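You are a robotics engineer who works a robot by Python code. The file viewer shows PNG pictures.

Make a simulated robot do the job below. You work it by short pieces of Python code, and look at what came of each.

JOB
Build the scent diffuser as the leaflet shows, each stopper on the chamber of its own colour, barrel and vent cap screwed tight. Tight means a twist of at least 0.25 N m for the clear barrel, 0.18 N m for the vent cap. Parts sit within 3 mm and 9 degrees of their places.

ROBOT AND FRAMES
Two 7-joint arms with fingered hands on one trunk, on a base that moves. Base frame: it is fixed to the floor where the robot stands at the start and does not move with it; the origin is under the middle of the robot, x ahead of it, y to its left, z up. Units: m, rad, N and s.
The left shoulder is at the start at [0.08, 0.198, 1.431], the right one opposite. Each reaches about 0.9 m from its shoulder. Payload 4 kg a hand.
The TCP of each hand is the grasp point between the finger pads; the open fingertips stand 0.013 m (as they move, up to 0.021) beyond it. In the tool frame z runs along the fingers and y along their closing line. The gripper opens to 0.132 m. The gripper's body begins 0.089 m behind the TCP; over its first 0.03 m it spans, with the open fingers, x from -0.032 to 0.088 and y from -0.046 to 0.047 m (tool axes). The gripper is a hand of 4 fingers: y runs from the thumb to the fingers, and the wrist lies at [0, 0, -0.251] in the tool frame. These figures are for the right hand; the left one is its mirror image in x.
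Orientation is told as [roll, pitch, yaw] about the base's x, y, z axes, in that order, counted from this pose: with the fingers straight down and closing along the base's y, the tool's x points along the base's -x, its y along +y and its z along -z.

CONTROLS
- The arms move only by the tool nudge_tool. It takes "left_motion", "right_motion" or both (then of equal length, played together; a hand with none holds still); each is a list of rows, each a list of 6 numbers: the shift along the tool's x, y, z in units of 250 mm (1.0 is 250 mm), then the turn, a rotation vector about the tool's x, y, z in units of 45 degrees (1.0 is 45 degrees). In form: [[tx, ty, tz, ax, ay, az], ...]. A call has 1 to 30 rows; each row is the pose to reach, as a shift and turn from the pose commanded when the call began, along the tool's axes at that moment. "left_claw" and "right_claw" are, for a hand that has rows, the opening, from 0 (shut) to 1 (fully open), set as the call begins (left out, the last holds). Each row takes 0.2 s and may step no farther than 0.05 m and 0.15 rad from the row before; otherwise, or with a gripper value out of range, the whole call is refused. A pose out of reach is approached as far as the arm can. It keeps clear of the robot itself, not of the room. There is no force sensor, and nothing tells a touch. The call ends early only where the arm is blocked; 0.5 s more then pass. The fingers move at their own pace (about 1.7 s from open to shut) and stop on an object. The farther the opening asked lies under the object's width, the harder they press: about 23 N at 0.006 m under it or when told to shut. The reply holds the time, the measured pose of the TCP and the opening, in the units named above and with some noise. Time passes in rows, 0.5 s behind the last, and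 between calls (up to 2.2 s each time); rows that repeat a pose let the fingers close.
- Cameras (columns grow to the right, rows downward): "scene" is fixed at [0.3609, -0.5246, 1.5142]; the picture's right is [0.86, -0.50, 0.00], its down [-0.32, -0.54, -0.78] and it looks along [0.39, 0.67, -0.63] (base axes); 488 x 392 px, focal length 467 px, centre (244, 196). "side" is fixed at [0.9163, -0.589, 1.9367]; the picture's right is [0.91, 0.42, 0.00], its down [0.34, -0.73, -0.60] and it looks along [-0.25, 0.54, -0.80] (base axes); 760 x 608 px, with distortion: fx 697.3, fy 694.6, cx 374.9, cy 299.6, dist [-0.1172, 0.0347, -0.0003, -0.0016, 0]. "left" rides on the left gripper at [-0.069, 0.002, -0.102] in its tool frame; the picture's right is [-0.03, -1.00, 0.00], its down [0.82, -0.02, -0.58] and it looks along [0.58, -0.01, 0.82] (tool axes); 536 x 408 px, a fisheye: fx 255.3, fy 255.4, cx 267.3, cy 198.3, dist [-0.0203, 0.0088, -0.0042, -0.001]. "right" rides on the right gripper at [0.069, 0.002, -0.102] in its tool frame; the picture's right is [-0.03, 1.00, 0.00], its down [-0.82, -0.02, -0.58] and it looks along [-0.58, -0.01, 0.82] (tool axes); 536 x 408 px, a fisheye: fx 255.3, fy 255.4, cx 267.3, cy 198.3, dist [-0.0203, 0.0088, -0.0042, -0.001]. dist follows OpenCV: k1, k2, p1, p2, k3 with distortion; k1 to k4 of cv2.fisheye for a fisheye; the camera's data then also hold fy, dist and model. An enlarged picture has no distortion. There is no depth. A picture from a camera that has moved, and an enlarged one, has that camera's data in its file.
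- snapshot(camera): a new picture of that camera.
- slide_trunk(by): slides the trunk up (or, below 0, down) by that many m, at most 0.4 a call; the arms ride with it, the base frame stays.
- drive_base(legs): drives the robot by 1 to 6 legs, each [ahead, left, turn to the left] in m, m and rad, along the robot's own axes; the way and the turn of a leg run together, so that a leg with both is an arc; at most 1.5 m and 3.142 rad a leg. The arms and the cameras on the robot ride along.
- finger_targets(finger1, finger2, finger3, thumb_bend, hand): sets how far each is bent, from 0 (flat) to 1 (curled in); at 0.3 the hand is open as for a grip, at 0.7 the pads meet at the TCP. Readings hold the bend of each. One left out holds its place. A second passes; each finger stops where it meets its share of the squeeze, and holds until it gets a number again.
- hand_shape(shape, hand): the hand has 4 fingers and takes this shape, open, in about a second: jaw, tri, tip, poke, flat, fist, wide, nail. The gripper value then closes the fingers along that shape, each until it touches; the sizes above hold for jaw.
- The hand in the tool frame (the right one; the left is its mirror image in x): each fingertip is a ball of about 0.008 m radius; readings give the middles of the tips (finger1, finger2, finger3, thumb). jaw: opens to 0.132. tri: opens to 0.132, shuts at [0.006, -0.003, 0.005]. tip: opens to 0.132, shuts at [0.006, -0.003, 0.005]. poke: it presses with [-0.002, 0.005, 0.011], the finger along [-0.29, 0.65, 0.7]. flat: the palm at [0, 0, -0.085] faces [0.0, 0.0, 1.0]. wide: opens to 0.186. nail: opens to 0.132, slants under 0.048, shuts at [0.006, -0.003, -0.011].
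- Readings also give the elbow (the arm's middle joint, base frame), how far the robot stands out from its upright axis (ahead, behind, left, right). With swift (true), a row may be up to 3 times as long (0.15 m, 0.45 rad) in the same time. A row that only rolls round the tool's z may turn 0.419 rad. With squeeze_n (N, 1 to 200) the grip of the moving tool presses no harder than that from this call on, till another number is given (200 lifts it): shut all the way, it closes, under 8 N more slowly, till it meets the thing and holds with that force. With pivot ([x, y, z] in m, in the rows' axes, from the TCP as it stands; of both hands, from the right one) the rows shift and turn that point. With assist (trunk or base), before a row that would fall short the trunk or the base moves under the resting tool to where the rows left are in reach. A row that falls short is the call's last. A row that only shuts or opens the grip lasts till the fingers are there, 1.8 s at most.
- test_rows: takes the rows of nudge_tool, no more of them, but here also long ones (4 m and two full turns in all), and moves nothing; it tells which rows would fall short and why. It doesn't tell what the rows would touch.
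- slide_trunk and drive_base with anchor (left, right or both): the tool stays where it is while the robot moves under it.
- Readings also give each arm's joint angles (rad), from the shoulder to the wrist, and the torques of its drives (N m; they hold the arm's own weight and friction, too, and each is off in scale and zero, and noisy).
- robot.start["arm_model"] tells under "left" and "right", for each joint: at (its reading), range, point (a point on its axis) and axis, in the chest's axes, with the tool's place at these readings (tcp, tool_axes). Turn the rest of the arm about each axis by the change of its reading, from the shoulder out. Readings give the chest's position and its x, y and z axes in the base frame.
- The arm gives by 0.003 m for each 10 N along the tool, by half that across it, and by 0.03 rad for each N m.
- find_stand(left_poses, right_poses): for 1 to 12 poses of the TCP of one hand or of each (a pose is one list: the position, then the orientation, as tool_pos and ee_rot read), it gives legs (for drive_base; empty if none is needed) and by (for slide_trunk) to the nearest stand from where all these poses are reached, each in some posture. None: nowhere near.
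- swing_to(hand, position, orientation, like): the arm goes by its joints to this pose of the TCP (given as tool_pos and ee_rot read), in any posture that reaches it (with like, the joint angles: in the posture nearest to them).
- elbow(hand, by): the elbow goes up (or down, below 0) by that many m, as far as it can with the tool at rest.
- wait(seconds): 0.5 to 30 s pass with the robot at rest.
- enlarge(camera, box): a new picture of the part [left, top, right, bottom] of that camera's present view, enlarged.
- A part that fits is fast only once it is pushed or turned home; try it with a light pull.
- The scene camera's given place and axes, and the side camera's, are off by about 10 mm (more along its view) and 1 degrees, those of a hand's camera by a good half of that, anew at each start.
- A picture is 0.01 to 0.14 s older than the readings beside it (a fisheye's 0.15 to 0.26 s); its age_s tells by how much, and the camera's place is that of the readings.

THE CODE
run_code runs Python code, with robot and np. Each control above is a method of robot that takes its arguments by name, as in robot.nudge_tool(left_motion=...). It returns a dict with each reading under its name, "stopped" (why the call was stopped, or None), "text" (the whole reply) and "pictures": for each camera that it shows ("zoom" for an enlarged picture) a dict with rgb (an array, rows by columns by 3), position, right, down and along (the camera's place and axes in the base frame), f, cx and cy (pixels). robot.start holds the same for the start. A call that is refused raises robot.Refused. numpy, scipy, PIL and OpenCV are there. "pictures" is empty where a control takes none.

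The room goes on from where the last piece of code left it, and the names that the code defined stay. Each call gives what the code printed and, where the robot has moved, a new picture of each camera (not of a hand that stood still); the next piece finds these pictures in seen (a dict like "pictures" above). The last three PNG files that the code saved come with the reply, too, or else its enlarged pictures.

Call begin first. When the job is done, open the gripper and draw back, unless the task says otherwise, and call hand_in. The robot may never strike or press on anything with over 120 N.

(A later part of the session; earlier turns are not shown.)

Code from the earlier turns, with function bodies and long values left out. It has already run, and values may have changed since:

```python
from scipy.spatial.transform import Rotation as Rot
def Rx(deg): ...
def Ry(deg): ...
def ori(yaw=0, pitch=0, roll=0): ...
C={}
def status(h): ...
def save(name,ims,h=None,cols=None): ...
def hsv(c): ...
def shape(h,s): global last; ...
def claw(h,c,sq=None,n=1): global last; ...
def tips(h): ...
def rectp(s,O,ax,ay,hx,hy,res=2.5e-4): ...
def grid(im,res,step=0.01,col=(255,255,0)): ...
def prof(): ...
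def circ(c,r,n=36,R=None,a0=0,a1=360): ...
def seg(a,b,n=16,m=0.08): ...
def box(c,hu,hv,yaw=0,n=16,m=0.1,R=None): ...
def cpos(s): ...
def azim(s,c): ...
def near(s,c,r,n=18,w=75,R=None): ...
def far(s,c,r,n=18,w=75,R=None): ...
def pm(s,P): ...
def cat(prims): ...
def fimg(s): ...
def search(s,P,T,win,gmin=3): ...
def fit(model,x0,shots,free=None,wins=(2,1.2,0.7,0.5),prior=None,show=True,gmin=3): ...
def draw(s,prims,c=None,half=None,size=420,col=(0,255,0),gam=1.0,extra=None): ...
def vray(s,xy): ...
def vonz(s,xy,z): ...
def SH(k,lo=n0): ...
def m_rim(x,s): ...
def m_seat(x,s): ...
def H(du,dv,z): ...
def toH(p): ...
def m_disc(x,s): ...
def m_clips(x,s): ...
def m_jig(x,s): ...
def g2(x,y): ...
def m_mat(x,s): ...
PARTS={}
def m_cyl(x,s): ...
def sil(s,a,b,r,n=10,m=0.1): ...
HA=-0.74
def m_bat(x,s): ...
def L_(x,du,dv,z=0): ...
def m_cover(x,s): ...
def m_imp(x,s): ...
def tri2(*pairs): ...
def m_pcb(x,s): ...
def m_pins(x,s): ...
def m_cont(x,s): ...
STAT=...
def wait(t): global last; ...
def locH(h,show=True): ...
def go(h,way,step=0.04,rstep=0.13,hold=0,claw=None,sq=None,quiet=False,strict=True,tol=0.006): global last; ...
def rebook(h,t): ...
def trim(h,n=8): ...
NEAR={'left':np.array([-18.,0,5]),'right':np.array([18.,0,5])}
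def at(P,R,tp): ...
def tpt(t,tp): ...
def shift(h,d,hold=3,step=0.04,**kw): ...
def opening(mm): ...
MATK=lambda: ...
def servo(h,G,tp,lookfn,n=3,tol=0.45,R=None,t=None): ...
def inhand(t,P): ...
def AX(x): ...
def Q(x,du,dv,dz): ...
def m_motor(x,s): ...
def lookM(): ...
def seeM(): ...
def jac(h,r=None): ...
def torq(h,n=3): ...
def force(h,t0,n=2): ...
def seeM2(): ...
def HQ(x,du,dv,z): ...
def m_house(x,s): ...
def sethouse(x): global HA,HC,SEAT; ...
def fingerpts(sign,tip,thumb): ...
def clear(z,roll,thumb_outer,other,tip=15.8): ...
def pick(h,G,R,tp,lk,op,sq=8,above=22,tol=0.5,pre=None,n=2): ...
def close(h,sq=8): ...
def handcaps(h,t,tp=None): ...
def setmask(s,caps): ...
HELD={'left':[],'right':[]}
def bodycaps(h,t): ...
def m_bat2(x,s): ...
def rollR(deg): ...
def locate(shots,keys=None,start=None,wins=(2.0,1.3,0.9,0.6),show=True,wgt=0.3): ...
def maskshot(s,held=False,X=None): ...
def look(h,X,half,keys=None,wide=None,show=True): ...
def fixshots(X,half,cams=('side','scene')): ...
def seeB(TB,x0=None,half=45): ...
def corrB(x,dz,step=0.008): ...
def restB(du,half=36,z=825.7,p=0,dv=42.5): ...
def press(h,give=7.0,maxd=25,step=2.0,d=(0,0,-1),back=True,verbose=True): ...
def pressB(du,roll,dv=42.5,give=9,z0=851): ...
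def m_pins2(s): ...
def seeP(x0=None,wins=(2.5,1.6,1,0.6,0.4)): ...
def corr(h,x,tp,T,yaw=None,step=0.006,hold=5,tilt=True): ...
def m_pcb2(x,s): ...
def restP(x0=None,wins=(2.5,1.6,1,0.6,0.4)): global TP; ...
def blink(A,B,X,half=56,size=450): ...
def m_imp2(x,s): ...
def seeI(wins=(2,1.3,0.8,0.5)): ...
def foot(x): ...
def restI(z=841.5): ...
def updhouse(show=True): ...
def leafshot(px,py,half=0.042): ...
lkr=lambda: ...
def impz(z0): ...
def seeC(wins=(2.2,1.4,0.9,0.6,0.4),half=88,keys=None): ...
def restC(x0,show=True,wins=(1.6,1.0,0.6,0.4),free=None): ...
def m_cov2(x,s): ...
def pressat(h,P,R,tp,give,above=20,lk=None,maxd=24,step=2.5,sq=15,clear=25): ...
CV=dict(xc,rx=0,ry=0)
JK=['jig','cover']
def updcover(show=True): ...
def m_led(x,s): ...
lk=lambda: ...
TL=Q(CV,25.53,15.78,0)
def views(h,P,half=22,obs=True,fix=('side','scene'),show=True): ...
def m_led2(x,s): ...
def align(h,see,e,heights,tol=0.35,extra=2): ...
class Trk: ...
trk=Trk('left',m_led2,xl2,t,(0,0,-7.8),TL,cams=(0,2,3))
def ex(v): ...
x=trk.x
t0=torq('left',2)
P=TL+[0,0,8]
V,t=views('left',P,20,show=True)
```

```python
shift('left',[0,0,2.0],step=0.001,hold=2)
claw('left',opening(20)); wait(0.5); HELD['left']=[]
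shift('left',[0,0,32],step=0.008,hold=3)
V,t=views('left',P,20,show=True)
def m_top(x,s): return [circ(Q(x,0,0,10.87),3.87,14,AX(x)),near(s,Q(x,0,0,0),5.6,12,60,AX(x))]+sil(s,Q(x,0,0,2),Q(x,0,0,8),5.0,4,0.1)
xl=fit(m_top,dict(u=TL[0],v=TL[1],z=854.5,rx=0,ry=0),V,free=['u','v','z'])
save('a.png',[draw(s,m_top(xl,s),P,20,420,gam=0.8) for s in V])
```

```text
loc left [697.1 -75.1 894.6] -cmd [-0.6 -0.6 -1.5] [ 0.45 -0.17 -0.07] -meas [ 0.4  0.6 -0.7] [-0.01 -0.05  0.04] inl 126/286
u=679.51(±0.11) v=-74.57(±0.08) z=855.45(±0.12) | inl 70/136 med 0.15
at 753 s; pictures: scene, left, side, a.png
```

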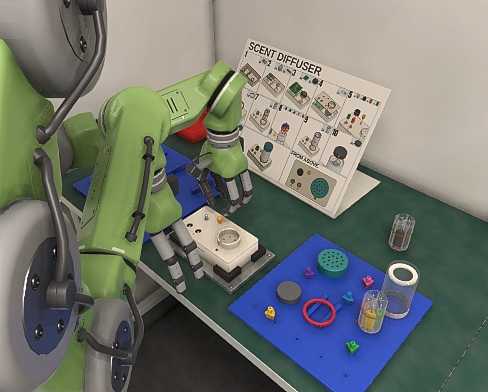

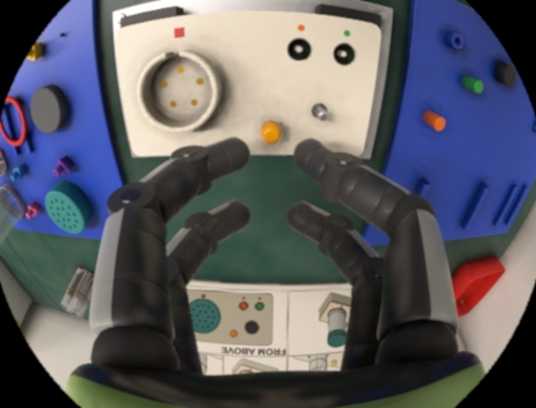

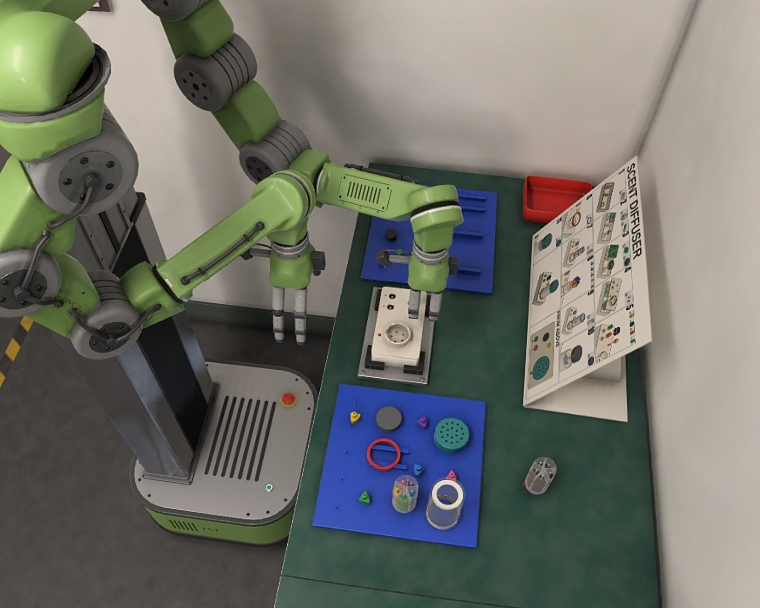

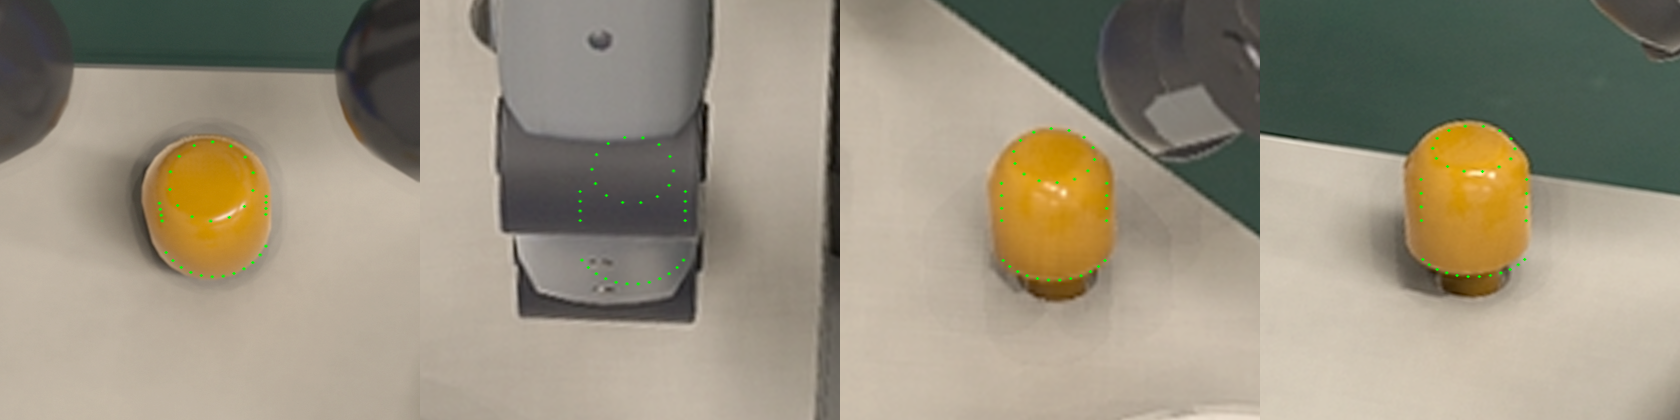

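```python
R=C['left'][1].copy()
lkL=lambda: look('left',TL+[0,0,8],40,JK,[(Q(CV,0,0,-10),90)],show=False)
pressat('left',[TL[0],TL[1],866.4+8.2],R,NEAR['left'],give=11,above=14,lk=lkL,maxd=20,step=2.5)
V,t=views('left',P,20,show=True)
xl=fit(m_top,dict(u=TL[0],v=TL[1],z=851.6,rx=0,ry=0),V,free=['u','v','z'])
save('a.png',[draw(s,m_top(xl,s),P,20,420,gam=0.8) for s in V])
```

```text
press cmd:moved/force 2:3.3/-1N 5:4.7/2N 8:5.3/8N 10:7.1/9N 12:8.8/8N 15:9.3/12N 18:10.4/18N 20:10.5/19N | give 9.5 left pos [698.9 -75.8 872. ] dpos [ 1.6 -0.8 10.7] drot(deg) [ 0.46 -0.12 -0.06] w 0.0 [[-18.1, 7.0, 4.9], [17.5, 5.2, 5.1], [17.7, -7.4, 4.3], [-19.1, -4.4, 4.1]]
loc left [696.4 -74.7 897.2] -cmd [-0.9  0.3  1.4] [ 0.54 -0.26 -0.09] -meas [ 0.1  1.5 -0.8] [ 0.08 -0.03 -0.03] inl 104/262
u=679.92(±0.08) v=-74.08(±0.08) z=849.79(±0.09) | inl 88/136 med 0.13
at 768 s; pictures: scene, left, side, a.png
```

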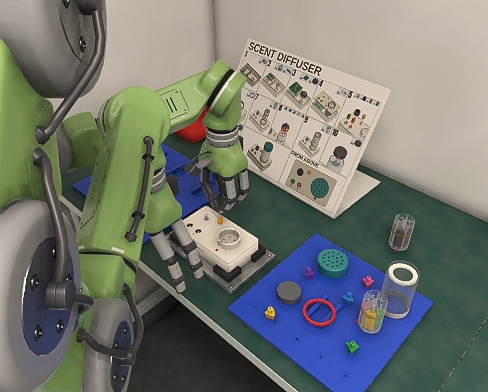

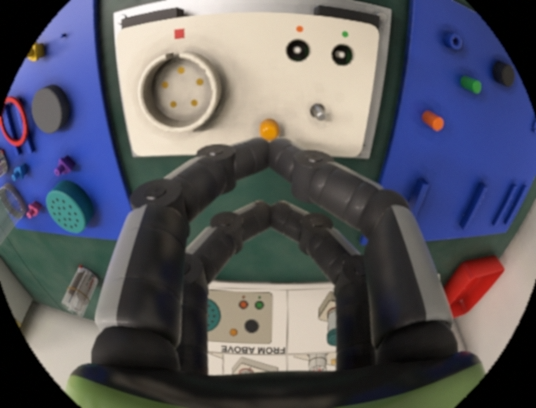

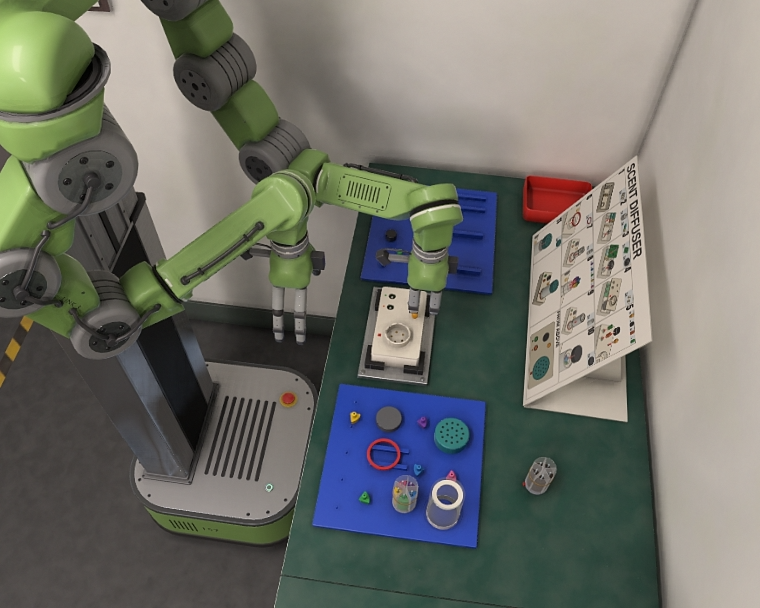

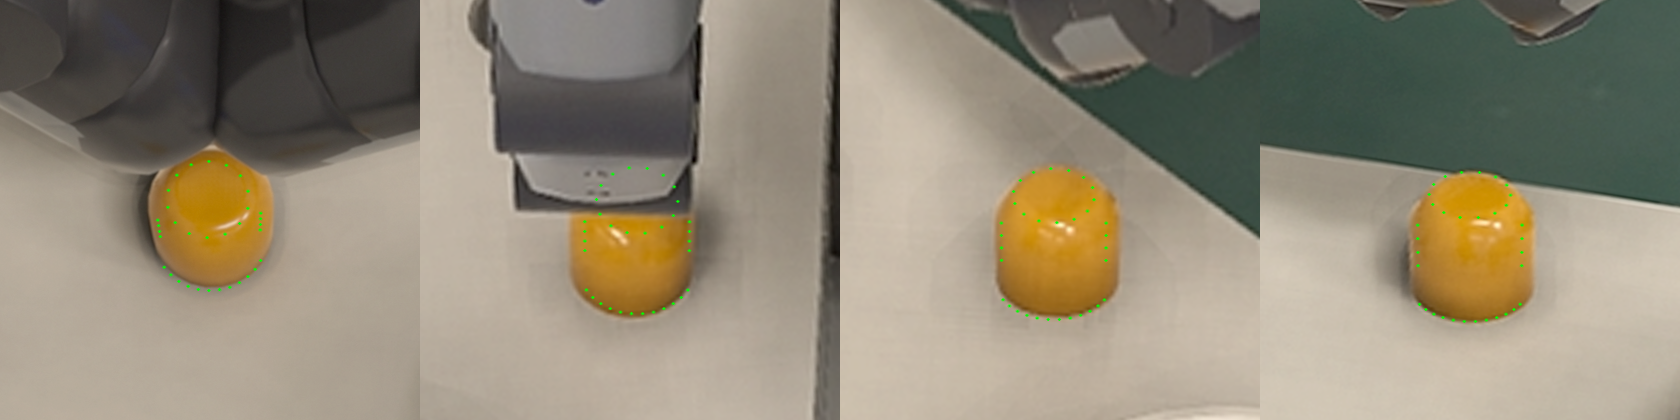

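```python
STAT['lamp']=lambda s:[near(s,Q(CV,25.53,15.78,0),5.9,10,60)]
xo=dict(PARTS['orange']['x']); G=np.array([xo['u'],xo['v'],824.0]); R=ori(180); tp=NEAR['left']
def lkA(P,half=30): return lambda: look('left',P,half,MATK()+['jig'],[(np.array(P)+[0,30,-10],130)],show=False)
shift('left',[0,0,20],hold=0)
t=pick('left',G,R,tp,lkA(G),26,above=22)
S,t=lkA(G)(); F=fixshots(G,30)+[look('right',G,30,JK,[(Q(CV,0,0,-10),100)],show=False)[0][0]]
xo2=fit(m_cyl,xo,[S[0]]+F,free=['u','v','zt'])
save('a.png',[draw(s,m_cyl(xo2,s),G,30,420,gam=0.8) for s in [S[0]]+F])
```

```text
above err [ 0.3  -1.32 -2.17] rot [ 0.41 -0.12  0.19]
 err [-0.34  1.41  1.61]
 err [ 0.61 -0.02  0.01]
 err [-0.8   0.   -0.72]
u=674.11(±0.11) v=65.43(±0.05) zt=827.54(±0.25) | inl 51/208 med 0.05
at 777 s; pictures: scene, left, side, a.png
```

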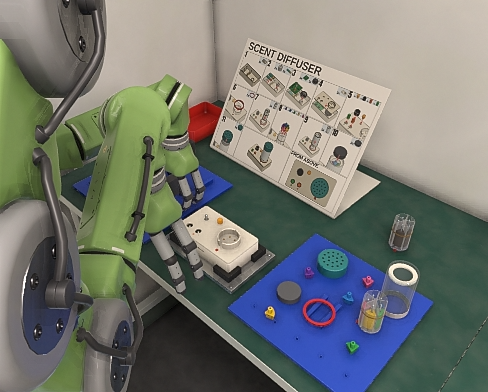

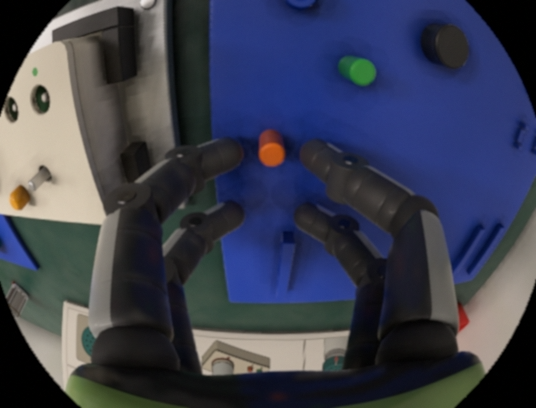

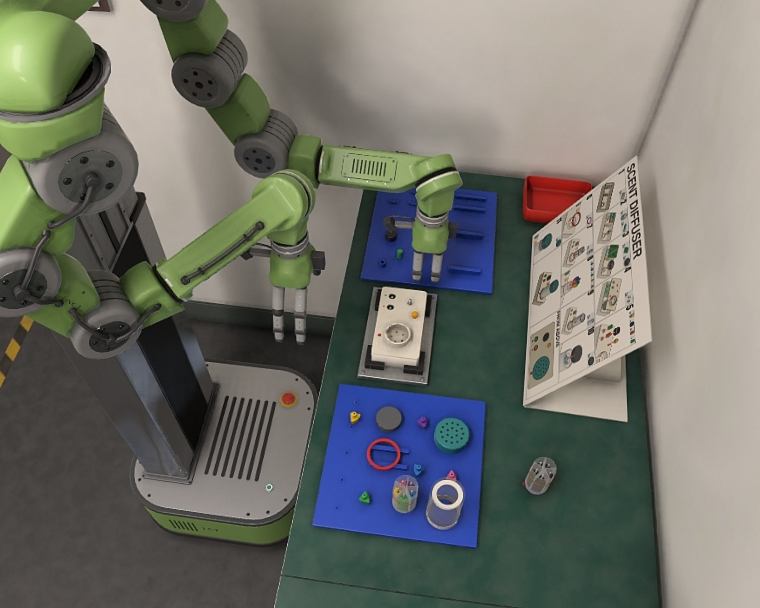

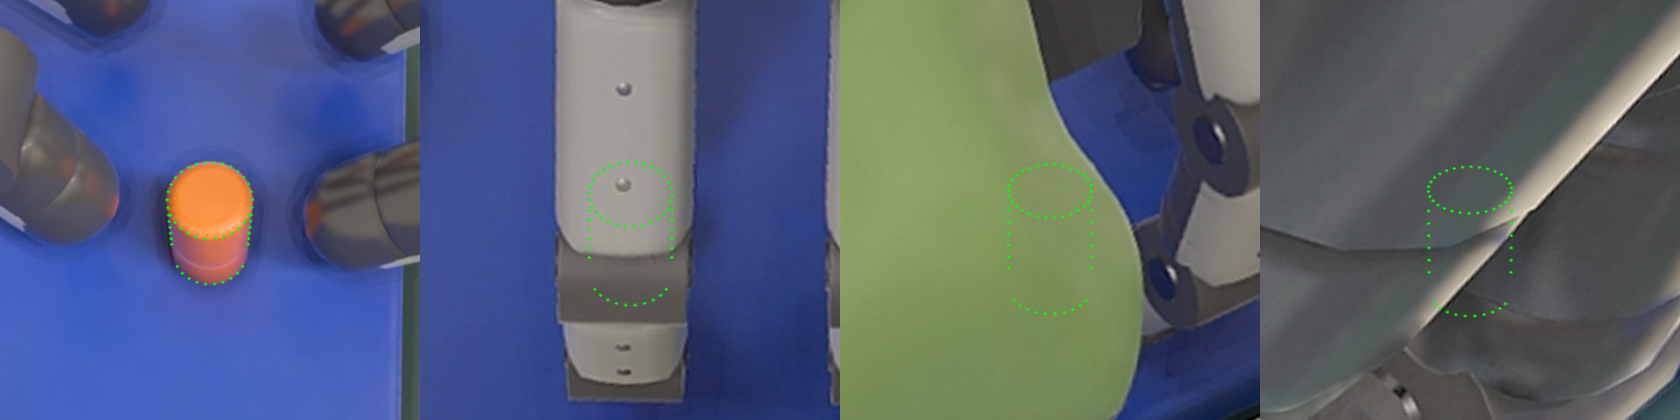

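```python
F=updcover()
close('left',8)
S,t=lkA(G)()
BH=17.7
def m_btn(x,s):
    R=AX(x); return [circ(Q(x,0,0,BH),5.8,24,R)]+sil(s,Q(x,0,0,0),Q(x,0,0,BH),5.93,8,0.1)+[near(s,Q(x,0,0,0),5.93,12,65,R)]
xb=fit(m_btn,dict(u=xo2['u'],v=xo2['v'],z=809.7,rx=0,ry=0,a=0),[S[0]],free=['u','v'],wins=(1.5,1,0.6))
del STAT['orange0']
TO=Q(CV,-22.28,30.73,0)
trk=Trk('left',m_btn,xb,t,(0,0,0),TO,cams=(0,1,2,3),half=22,mid=6,prior=dict(rx=1.5,ry=1.5))
HELD['left']=[(trk.tp,trk.tp+[0,0,-BH],8)]
shift('left',[0,0,15],step=0.005,hold=0); shift('left',[0,0,75],hold=0)
R=ori(270+HA)
go('left',[at(TO+[0,0,48],R,trk.tp),at(TO+[0,0,14],R,trk.tp)],step=0.03,hold=5,quiet=True)
e=trk(wins=(2,1.3,0.8,0.5))
```

```text
u=653.37(±0.03) v=-90.71(±0.04) a=-0.80(±0.04) | inl 249/302 med 0.07
closed 0.0059 [[-18.3, 11.3, 5.1], [18.2, 4.3, 5.1], [18.0, -6.9, 4.8], [-19.1, -11.9, 4.8]]
u=674.27(±0.10) v=65.41(±0.11) | inl 25/52 med 0.10
tip-target [-1.44 -1.19 13.07] tilt 0.3 0.7  inhand [-18.5   0.1  19.1] give [-1.5 -1.4 -1.5]
at 785 s; pictures: scene, left, side, a.png
```

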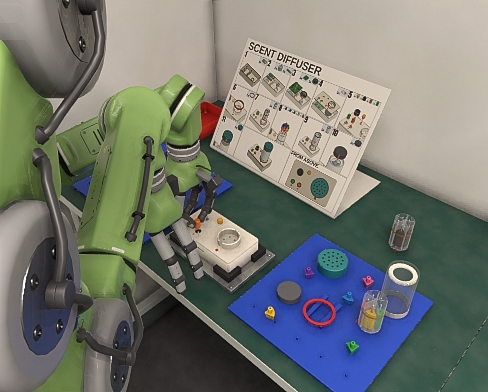

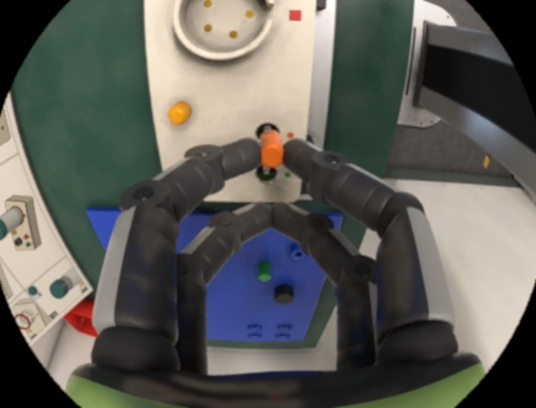

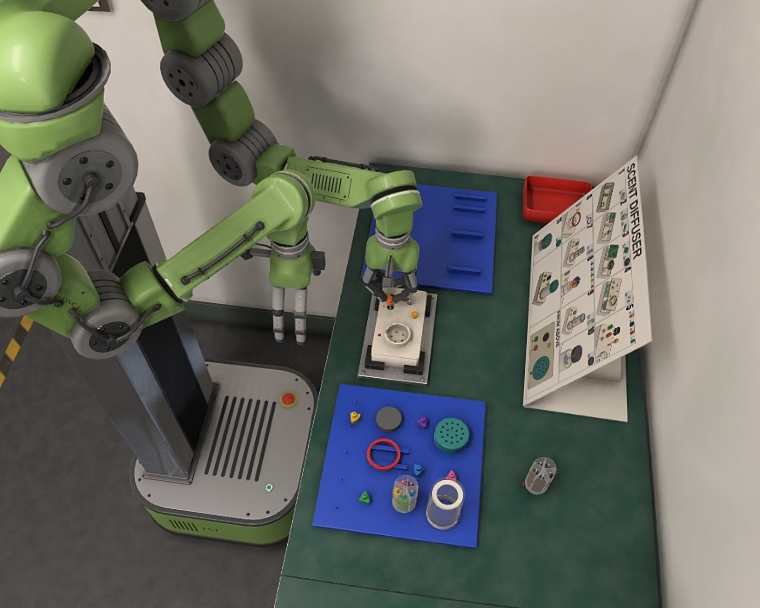

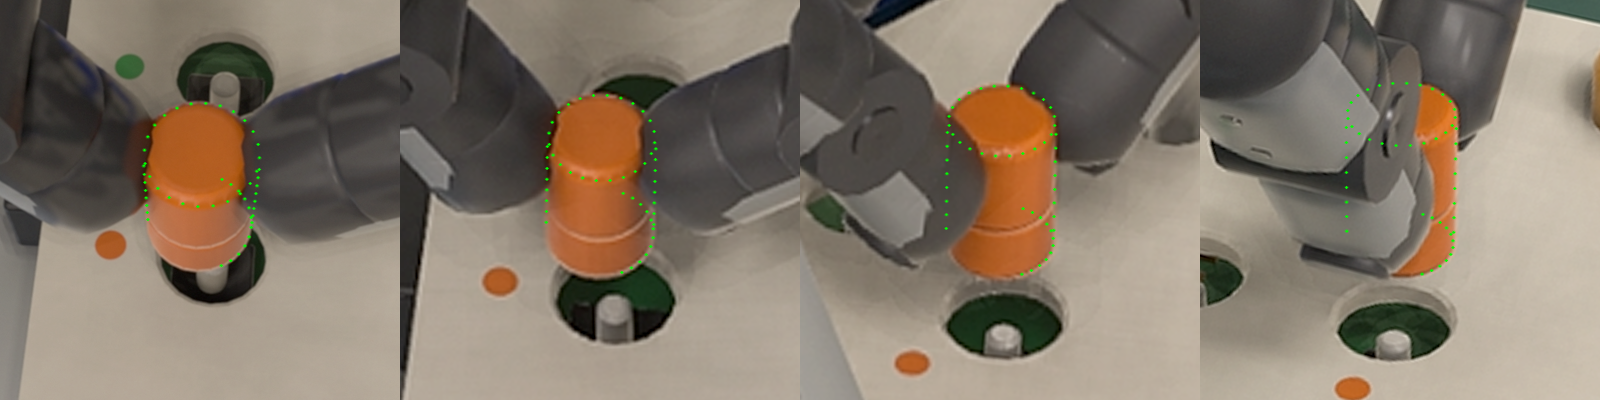

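```python
def RT(x): return Rx(x.get('rx',0))@Ry(x.get('ry',0))
def m_btn(x,s):
    R=RT(x); return [circ(Q(x,0,0,BH),5.6,24,R)]+sil(s,Q(x,0,0,0),Q(x,0,0,BH),5.93,8,0.1)+[near(s,Q(x,0,0,0),5.93,12,65,R)]
trk.model=m_btn
V=trk.V
def m_stem(x,s):
    c=lambda z:[x['u'],x['v'],z]
    return [far(s,c(x['zt']),x['r'],8,80)]+sil(s,c(x['zt']-2.0),c(x['zt']),x['r'],4,0.1)
xs=fit(m_stem,dict(u=TO[0],v=TO[1],zt=848.8,r=1.8),V[1:],wins=(1,0.7,0.5,0.4))
print('stem - hole',(xs['u']-TO[0]).round(2),(xs['v']-TO[1]).round(2))
ims=[draw(s,m_stem(xs,s),TO,10,400,gam=0.8,extra=[circ(TO,6.43,24)]) for s in V]
e=align('left',trk,e,[6,2.5],tol=0.3)
save('b.png',ims)
```

```text
u=631.58(±0.06) v=-59.54(±0.08) zt=848.00(±0.18) r=1.98(±0.05) | inl 47/48 med 0.05
stem - hole 0.06 0.14
tip-target [ 1.18 -0.05  7.85] tilt -0.8 4.0  inhand [-19.   -0.1  19. ] give [-0.  -0.8  0.2]
tip-target [-0.15 -0.82  2.32] tilt -0.6 0.4  inhand [-19.2   0.1  18.3] give [-0.5 -1.4 -0.6]
tip-target [-0.76  0.61  2.71] tilt -0.3 0.4  inhand [-19.1   0.1  18.4] give [-1.3 -0.8  0.1]
tip-target [-0.34  0.32  1.55] tilt -0.6 2.0  inhand [-19.1   0.1  18.5] give [-1.4 -0.7 -0.1]
at 790 s; pictures: scene, left, side, a.png, b.png
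```

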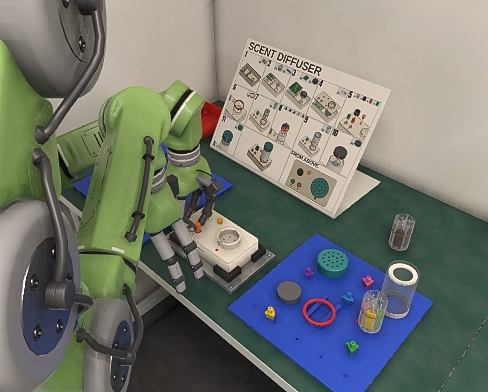

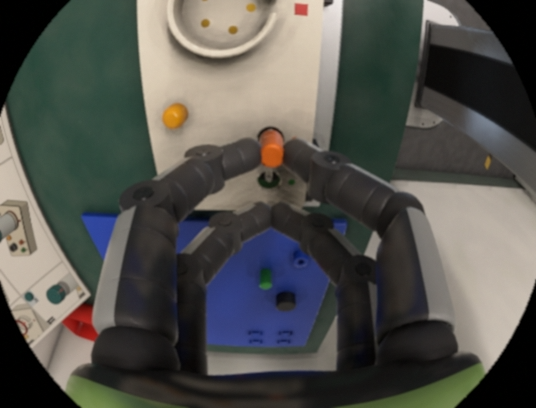

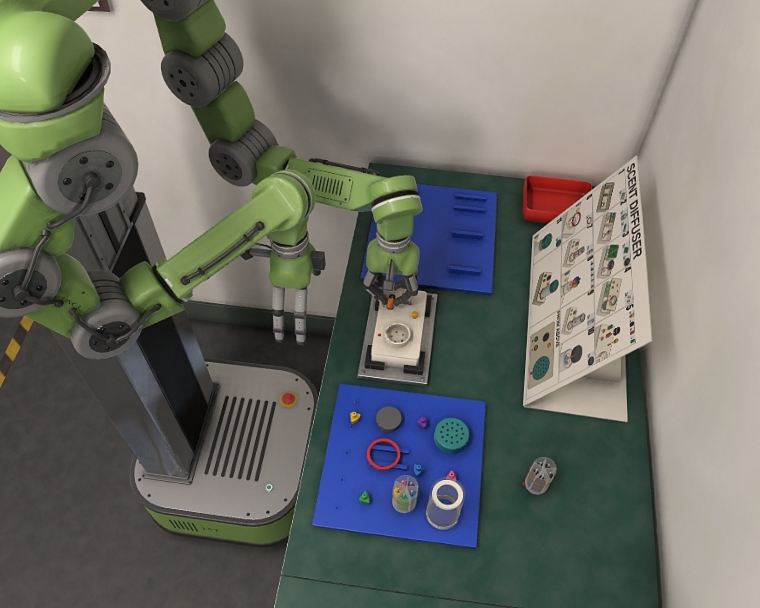

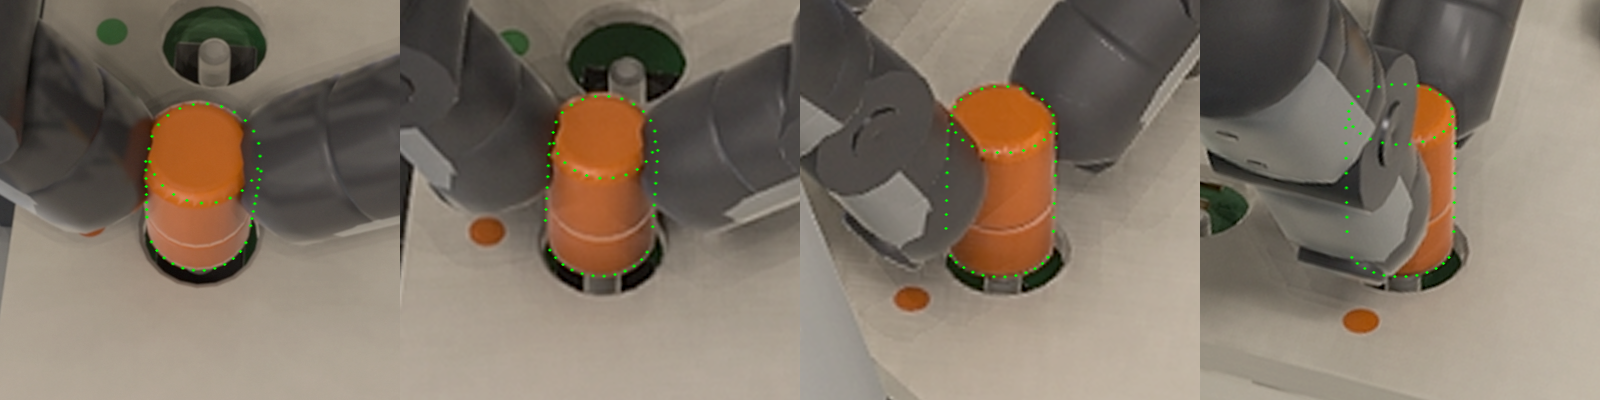

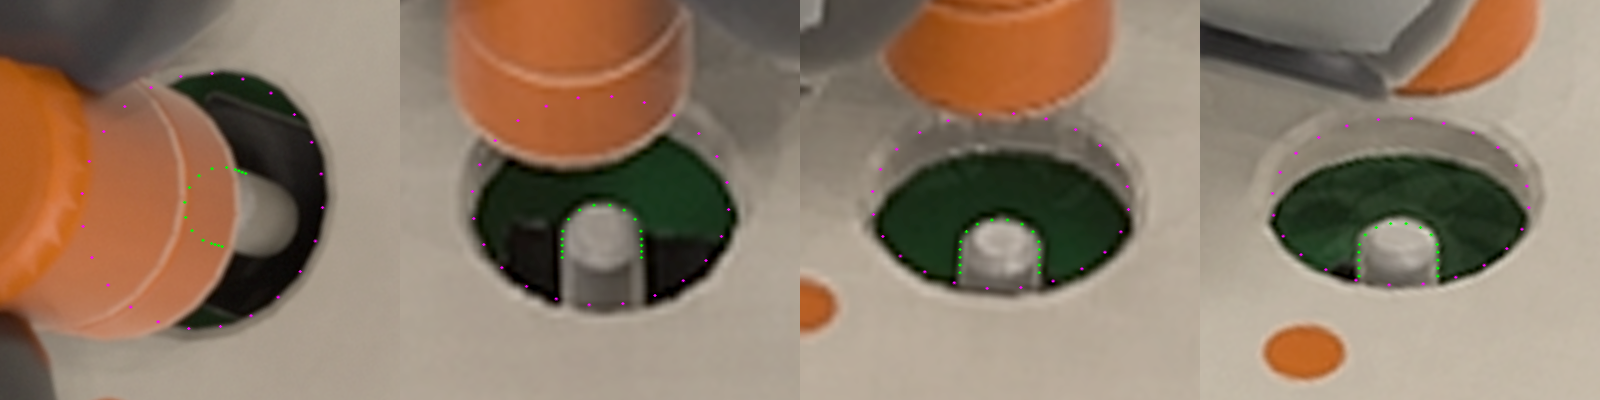

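```python
t0=torq('left',2)
shift('left',[0.2,-0.2,-3],step=0.001,hold=4); print(force('left',t0).round(1)); e=trk()
shift('left',[0,0,-1.8],step=0.001,hold=4); print(force('left',t0).round(1))
shift('left',[0,0,-1.8],step=0.001,hold=4); print(force('left',t0).round(1)); e=trk()
```

```text
[-0.1  0.4  0.1 -0.1 -0.  -0. ]
tip-target [-0.06 -0.76 -0.53] tilt 0.5 1.3  inhand [-19.7  -0.   17.2] give [-1.2 -0.9 -0.5]
[-0.5 -0.   0.4  0.  -0.1 -0. ]
[-0.   0.   0.2  0.  -0.1 -0. ]
tip-target [ 0.66  0.23 -1.61] tilt 4.1 1.0  inhand [-19.1  -0.4  16.2] give [-0.1 -0.5  1.1]
at 797 s; pictures: scene, left, side, a.png
```

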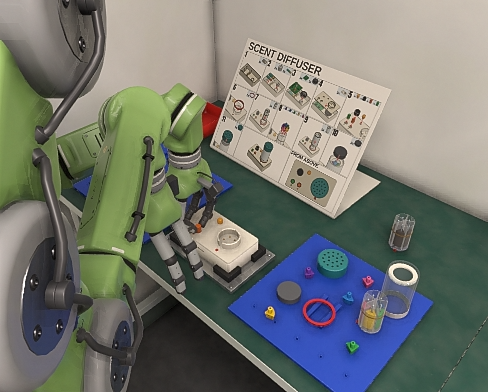

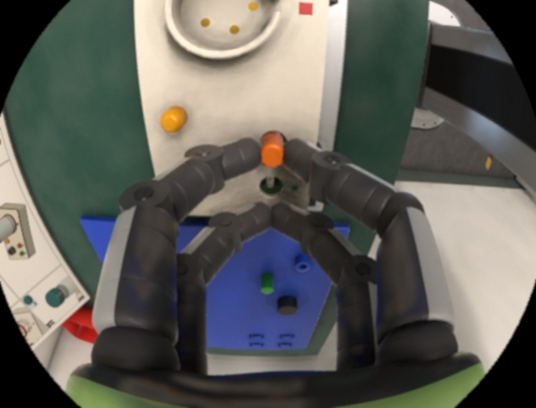

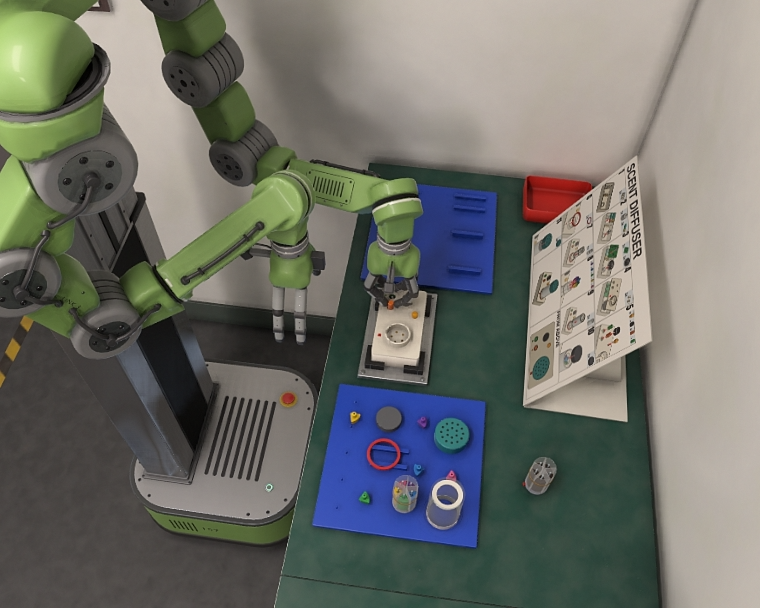

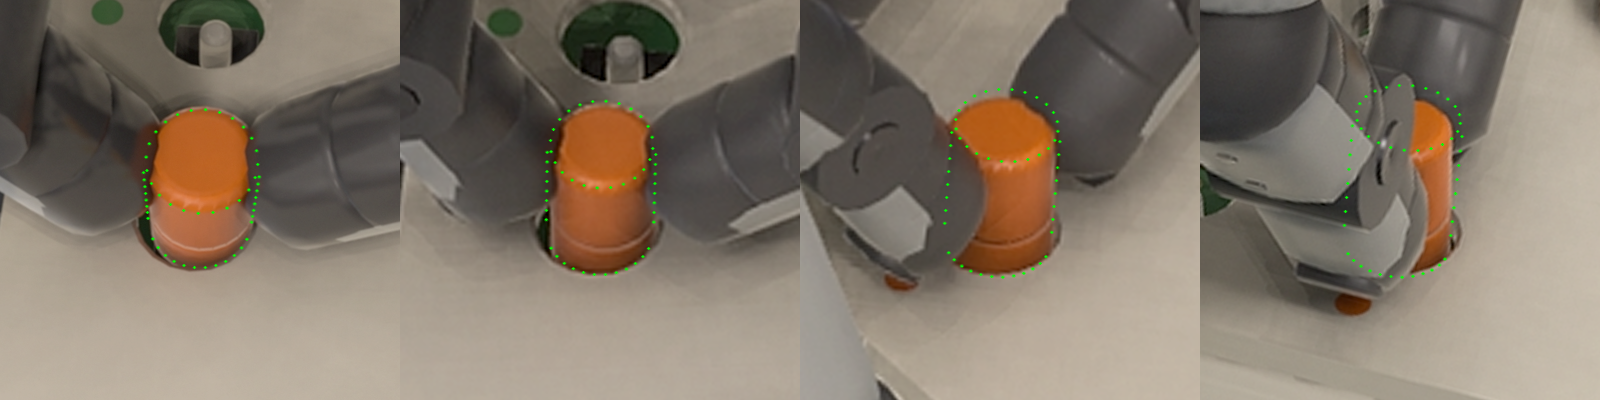

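```python
shift('left',[-0.4,0,-1.5],step=0.001,hold=4); print(force('left',t0).round(1),status('left'))
claw('left',opening(22)); wait(0.5); HELD['left']=[]
shift('left',[0,0,32],step=0.008,hold=3)
P=TO+[0,0,6]; V,t=views('left',P,20,show=True)
def m_btop(x,s):
    R=RT(x); return [circ(Q(x,0,0,0),5.6,24,R)]+sil(s,Q(x,0,0,-9),Q(x,0,0,-1),5.93,6,0.1)
xl=fit(m_btop,dict(u=TO[0],v=TO[1],z=863.5,rx=0,ry=0),V,free=['u','v','z'],wins=(2.5,1.5,0.8,0.5))
save('a.png',[draw(s,m_btop(xl,s),P,20,420,gam=0.8) for s in V])
```

```text
[ 0.1  0.1 -0.2 -0.  -0.  -0. ] left pos [632.5 -40.1 863. ] dpos [ 0.1 -0.2 -0.5] drot(deg) [ 0.28 -0.23  0.07] w 5.9
loc left [632.1 -39.4 895.7] -cmd [-0.3  0.5  0.2] [ 0.31 -0.23  0.06] -meas [-0.2 -0.2 -1.3] [ 0.03 -0.   -0.01] inl 146/309
u=632.10(±0.06) v=-59.41(±0.07) z=859.84(±0.10) | inl 109/144 med 0.12
at 802 s; pictures: scene, left, side, a.png
```

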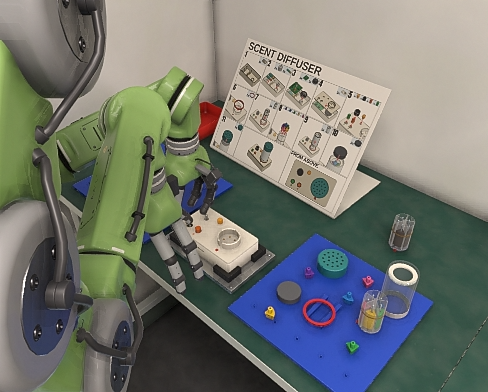

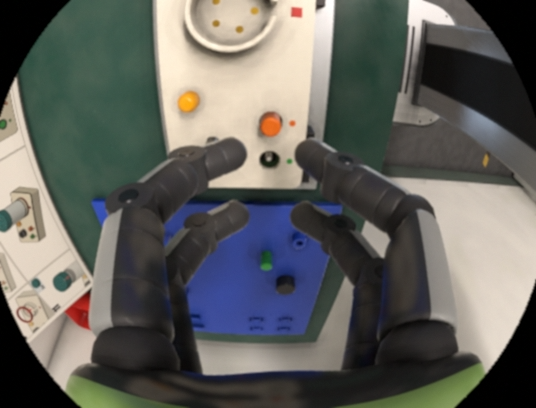

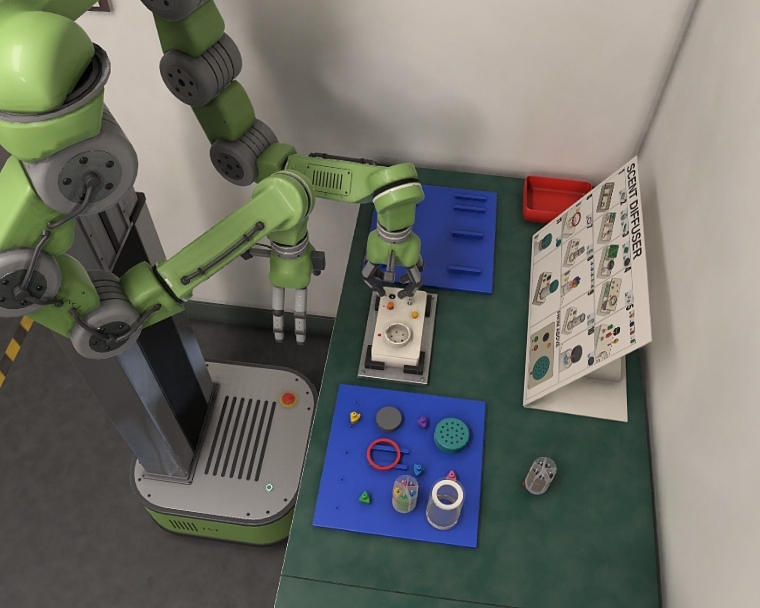

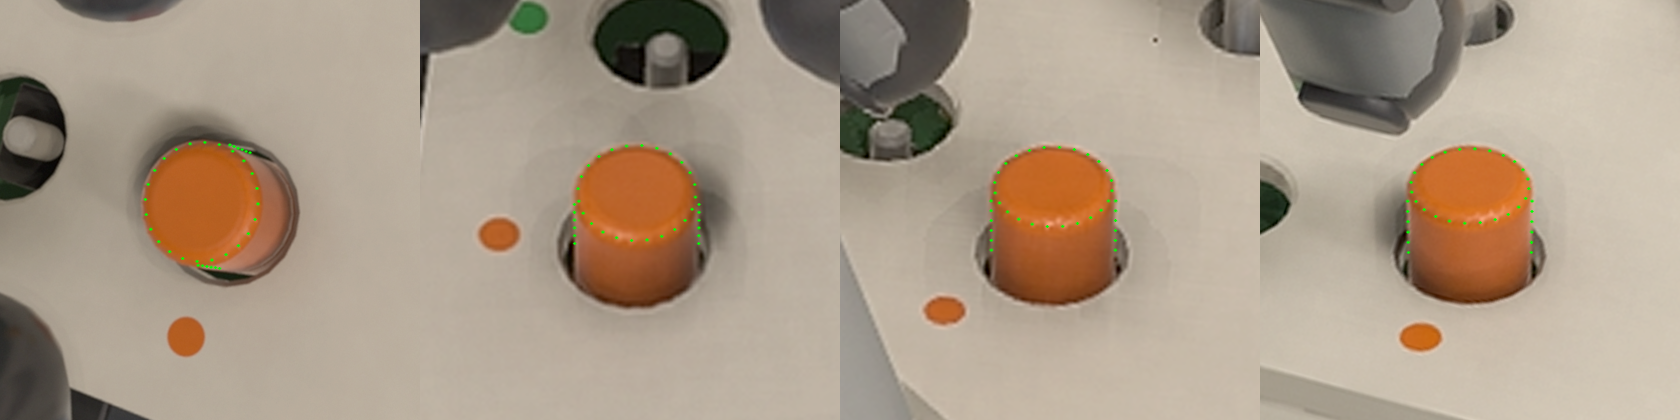

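```python
R=C['left'][1].copy()
lkC=lambda: look('left',TO+[0,0,8],40,JK,[(Q(CV,0,0,-10),90)],show=False)
pressat('left',[xl['u'],xl['v'],860.5+8.2],R,NEAR['left'],give=9,above=14,lk=lkC,maxd=18,step=2.0)
V,t=views('left',P,20,show=True)
xl2=fit(m_btop,xl,V,free=['u','v','z'],wins=(2.5,1.5,0.8,0.5))
save('a.png',[draw(s,m_btop(xl2,s),P,20,420,gam=0.8) for s in V])
```

```text
press cmd:moved/force 2:2.0/-0N 4:2.1/3N 6:2.3/6N 8:4.0/13N 10:2.6/16N 12:2.9/21N | give 9.1 left pos [631.4 -44.6 872.8] dpos [-0.8 -2.6 10.2] drot(deg) [-0.35 -0.68 -0.21] w 0.1 [[-17.7, 7.4, 4.9], [18.3, 7.1, 3.7], [18.0, -3.9, 4.8], [-18.0, -2.2, 3.4]]
loc left [630.5 -43.1 897.4] -cmd [-1.8 -1.1  0.7] [ 0.17 -0.22  0.09] -meas [ 0.9 -0.1 -0.6] [ 0.01 -0.05  0.01] inl 94/237
u=632.34(±0.06) v=-59.86(±0.08) z=860.24(±0.11) | inl 108/144 med 0.15
at 815 s; pictures: scene, left, side, a.png
```

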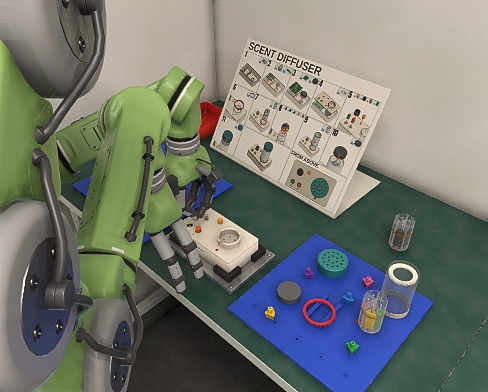

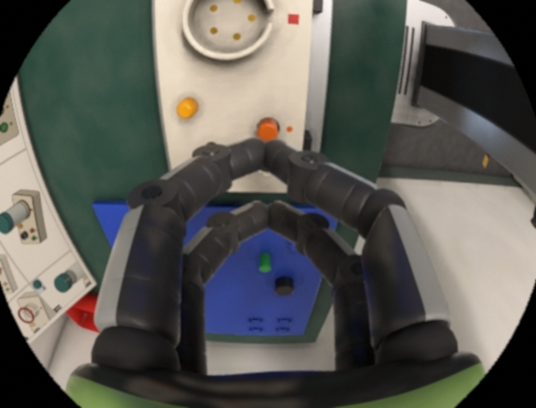

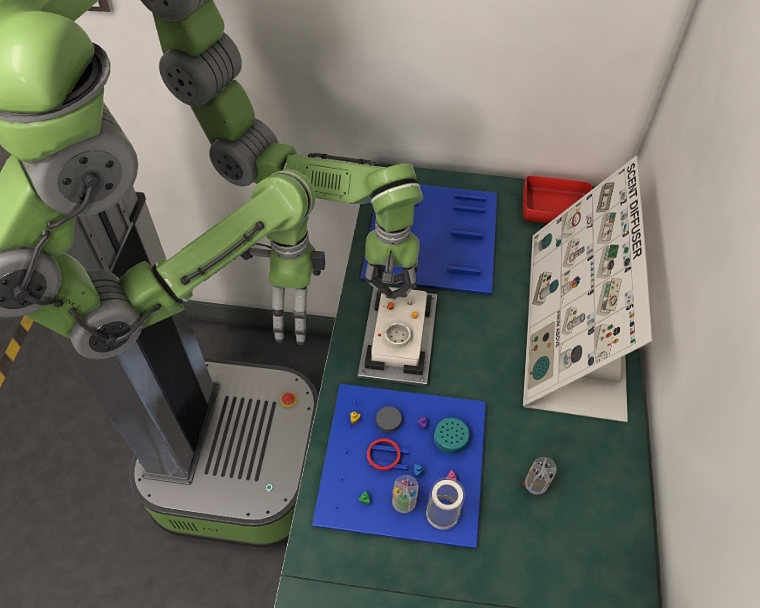

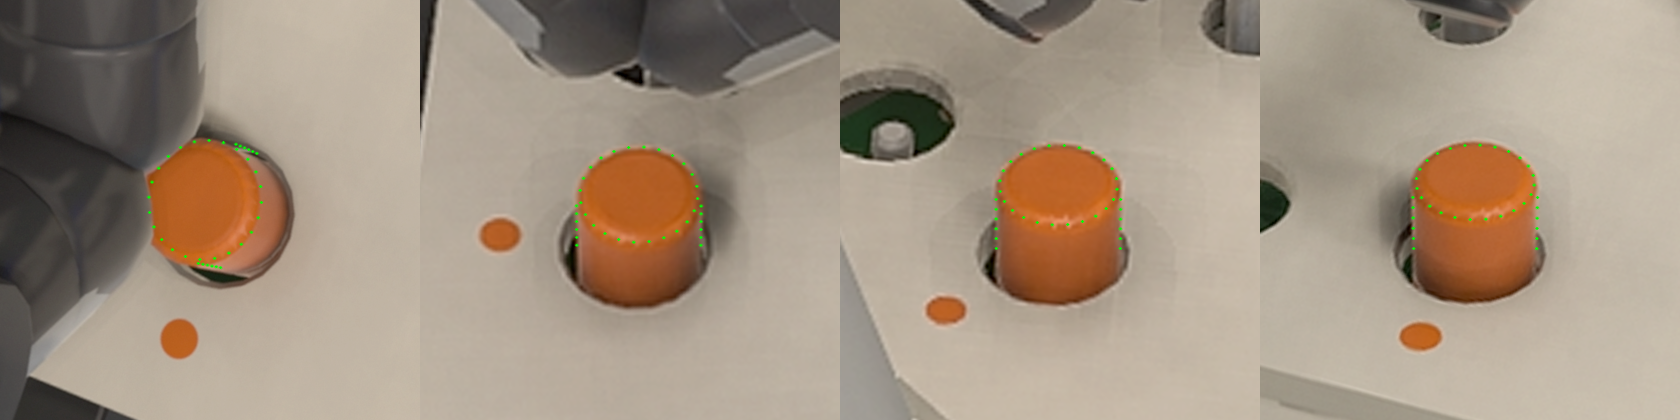

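```python
xg=dict(PARTS['green']['x']); G=np.array([xg['u'],xg['v'],824.0]); R=ori(180); tp=NEAR['left']
shift('left',[0,0,20],hold=0)
t=pick('left',G,R,tp,lkA(G),26,above=22)
S,t=lkA(G)()
xg2=fit(m_cyl,xg,[S[0]],free=['u','v'])
save('a.png',[draw(s,m_cyl(xg2,s),G,30,420,gam=0.8) for s in [S[0]]])
print((tpt(t,tp)-G).round(2))
```

```text
above err [-0.07  0.71 -1.48] rot [ 0.44 -0.2   0.24]
 err [-0.91 -1.    0.46]
 err [ 0.31 -0.64 -0.04]
 err [-0.52  0.74  0.69]
u=633.10(±0.05) v=102.01(±0.05) | inl 51/52 med 0.04
[ 0.53 -0.74 -0.66]
at 824 s; pictures: scene, left, side, a.png
```

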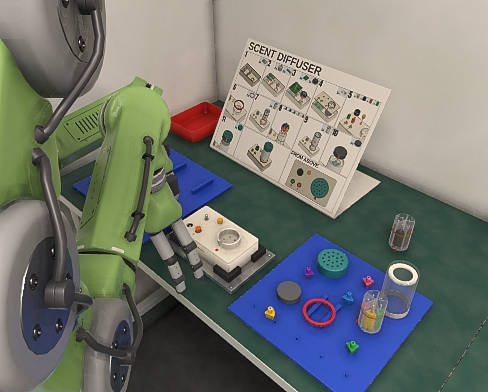

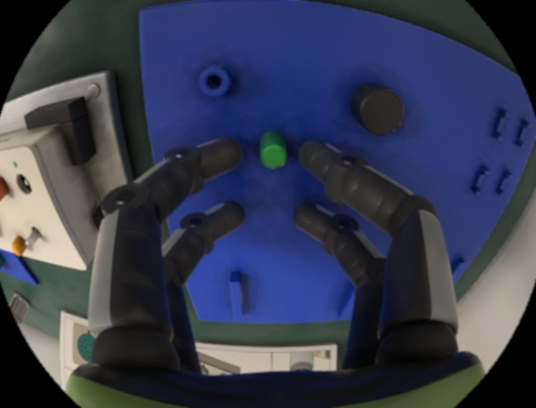

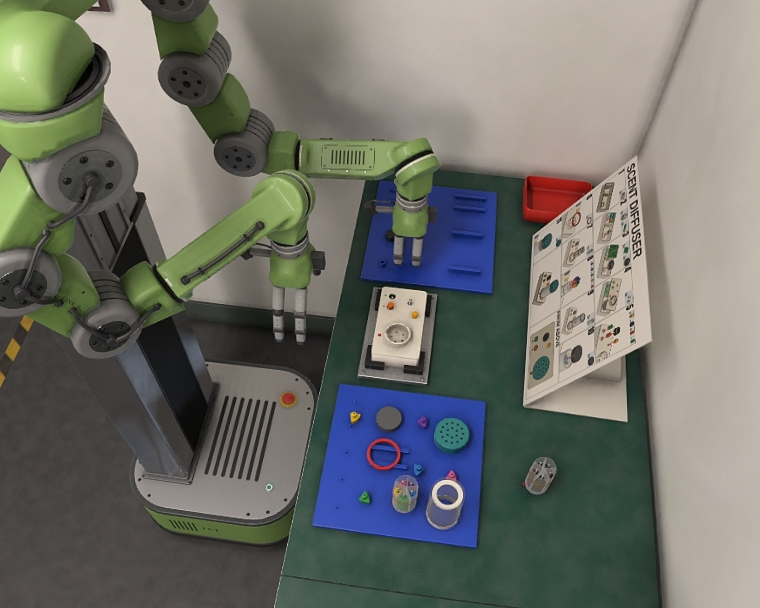

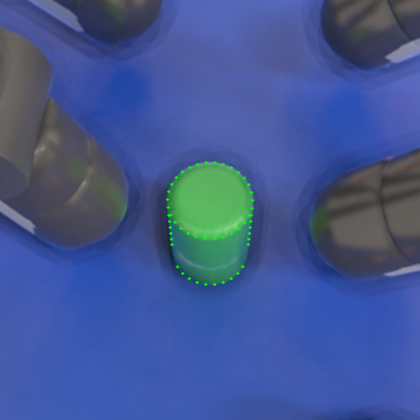

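```python
F=updcover()
TG=Q(CV,-22.28,56.59,0)
V=fixshots(TG,15)+[look('right',TG,15,JK,[(Q(CV,0,0,-10),100)],show=False)[0][0]]
xs=fit(m_stem,dict(u=TG[0],v=TG[1],zt=848.0,r=1.98),V,free=['u','v'],wins=(1.3,0.7,0.5,0.4))
print('stem - hole',(xs['u']-TG[0]).round(2),(xs['v']-TG[1]).round(2))
TG[:2]=0.5*(TG[:2]+[xs['u'],xs['v']])
close('left',8)
S,t=lkA(G)()
xb=fit(m_btn,dict(u=xg2['u'],v=xg2['v'],z=809.7,rx=0,ry=0,a=0),[S[0]],free=['u','v'],wins=(1.5,1,0.6))
del STAT['green0']
trk=Trk('left',m_btn,xb,t,(0,0,0),TG,cams=(0,1,2,3),half=22,mid=6,prior=dict(rx=1.,ry=1.))
HELD['left']=[(trk.tp,trk.tp+[0,0,-BH],8)]
shift('left',[0,0,15],step=0.005,hold=0); shift('left',[0,0,75],hold=0)
R=ori(270+HA)
go('left',[at(TG+[0,0,48],R,trk.tp),at(TG+[0,0,14],R,trk.tp)],step=0.03,hold=5,quiet=True)
e=trk(wins=(2,1.3,0.8,0.5))
e=align('left',trk,e,[7,3],tol=0.35)
```

```text
u=653.53(±0.03) v=-90.72(±0.04) a=-0.75(±0.04) | inl 241/302 med 0.08
u=632.59(±0.06) v=-33.95(±0.08) | inl 47/48 med 0.05
stem - hole 0.59 -0.11
closed 0.0045 [[-17.5, 12.7, 4.9], [18.4, 6.0, 3.6], [17.7, -5.4, 3.7], [-17.5, -9.9, 4.9]]
u=633.17(±0.15) v=100.71(±0.19) | inl 18/52 med 0.13
tip-target [ 0.56 -0.62 15.36] tilt 0.7 2.8  inhand [-18.7   1.6  19.2] give [-0.4 -0.5  2. ]
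tip-target [ 0.58 -0.61  5.89] tilt -0.9 3.8  inhand [-18.6   1.6  19. ] give [-0.  -1.   0.6]
tip-target [-0.38 -0.76  4.31] tilt -1.1 3.4  inhand [-18.9   1.6  18.6] give [-0.5 -1.3  1.5]
tip-target [ 0.04 -0.08  2.93] tilt -1.1 3.3  inhand [-19.2   1.6  18. ] give [-0.3 -0.9  1.2]
at 837 s; pictures: scene, left, side, a.png
```

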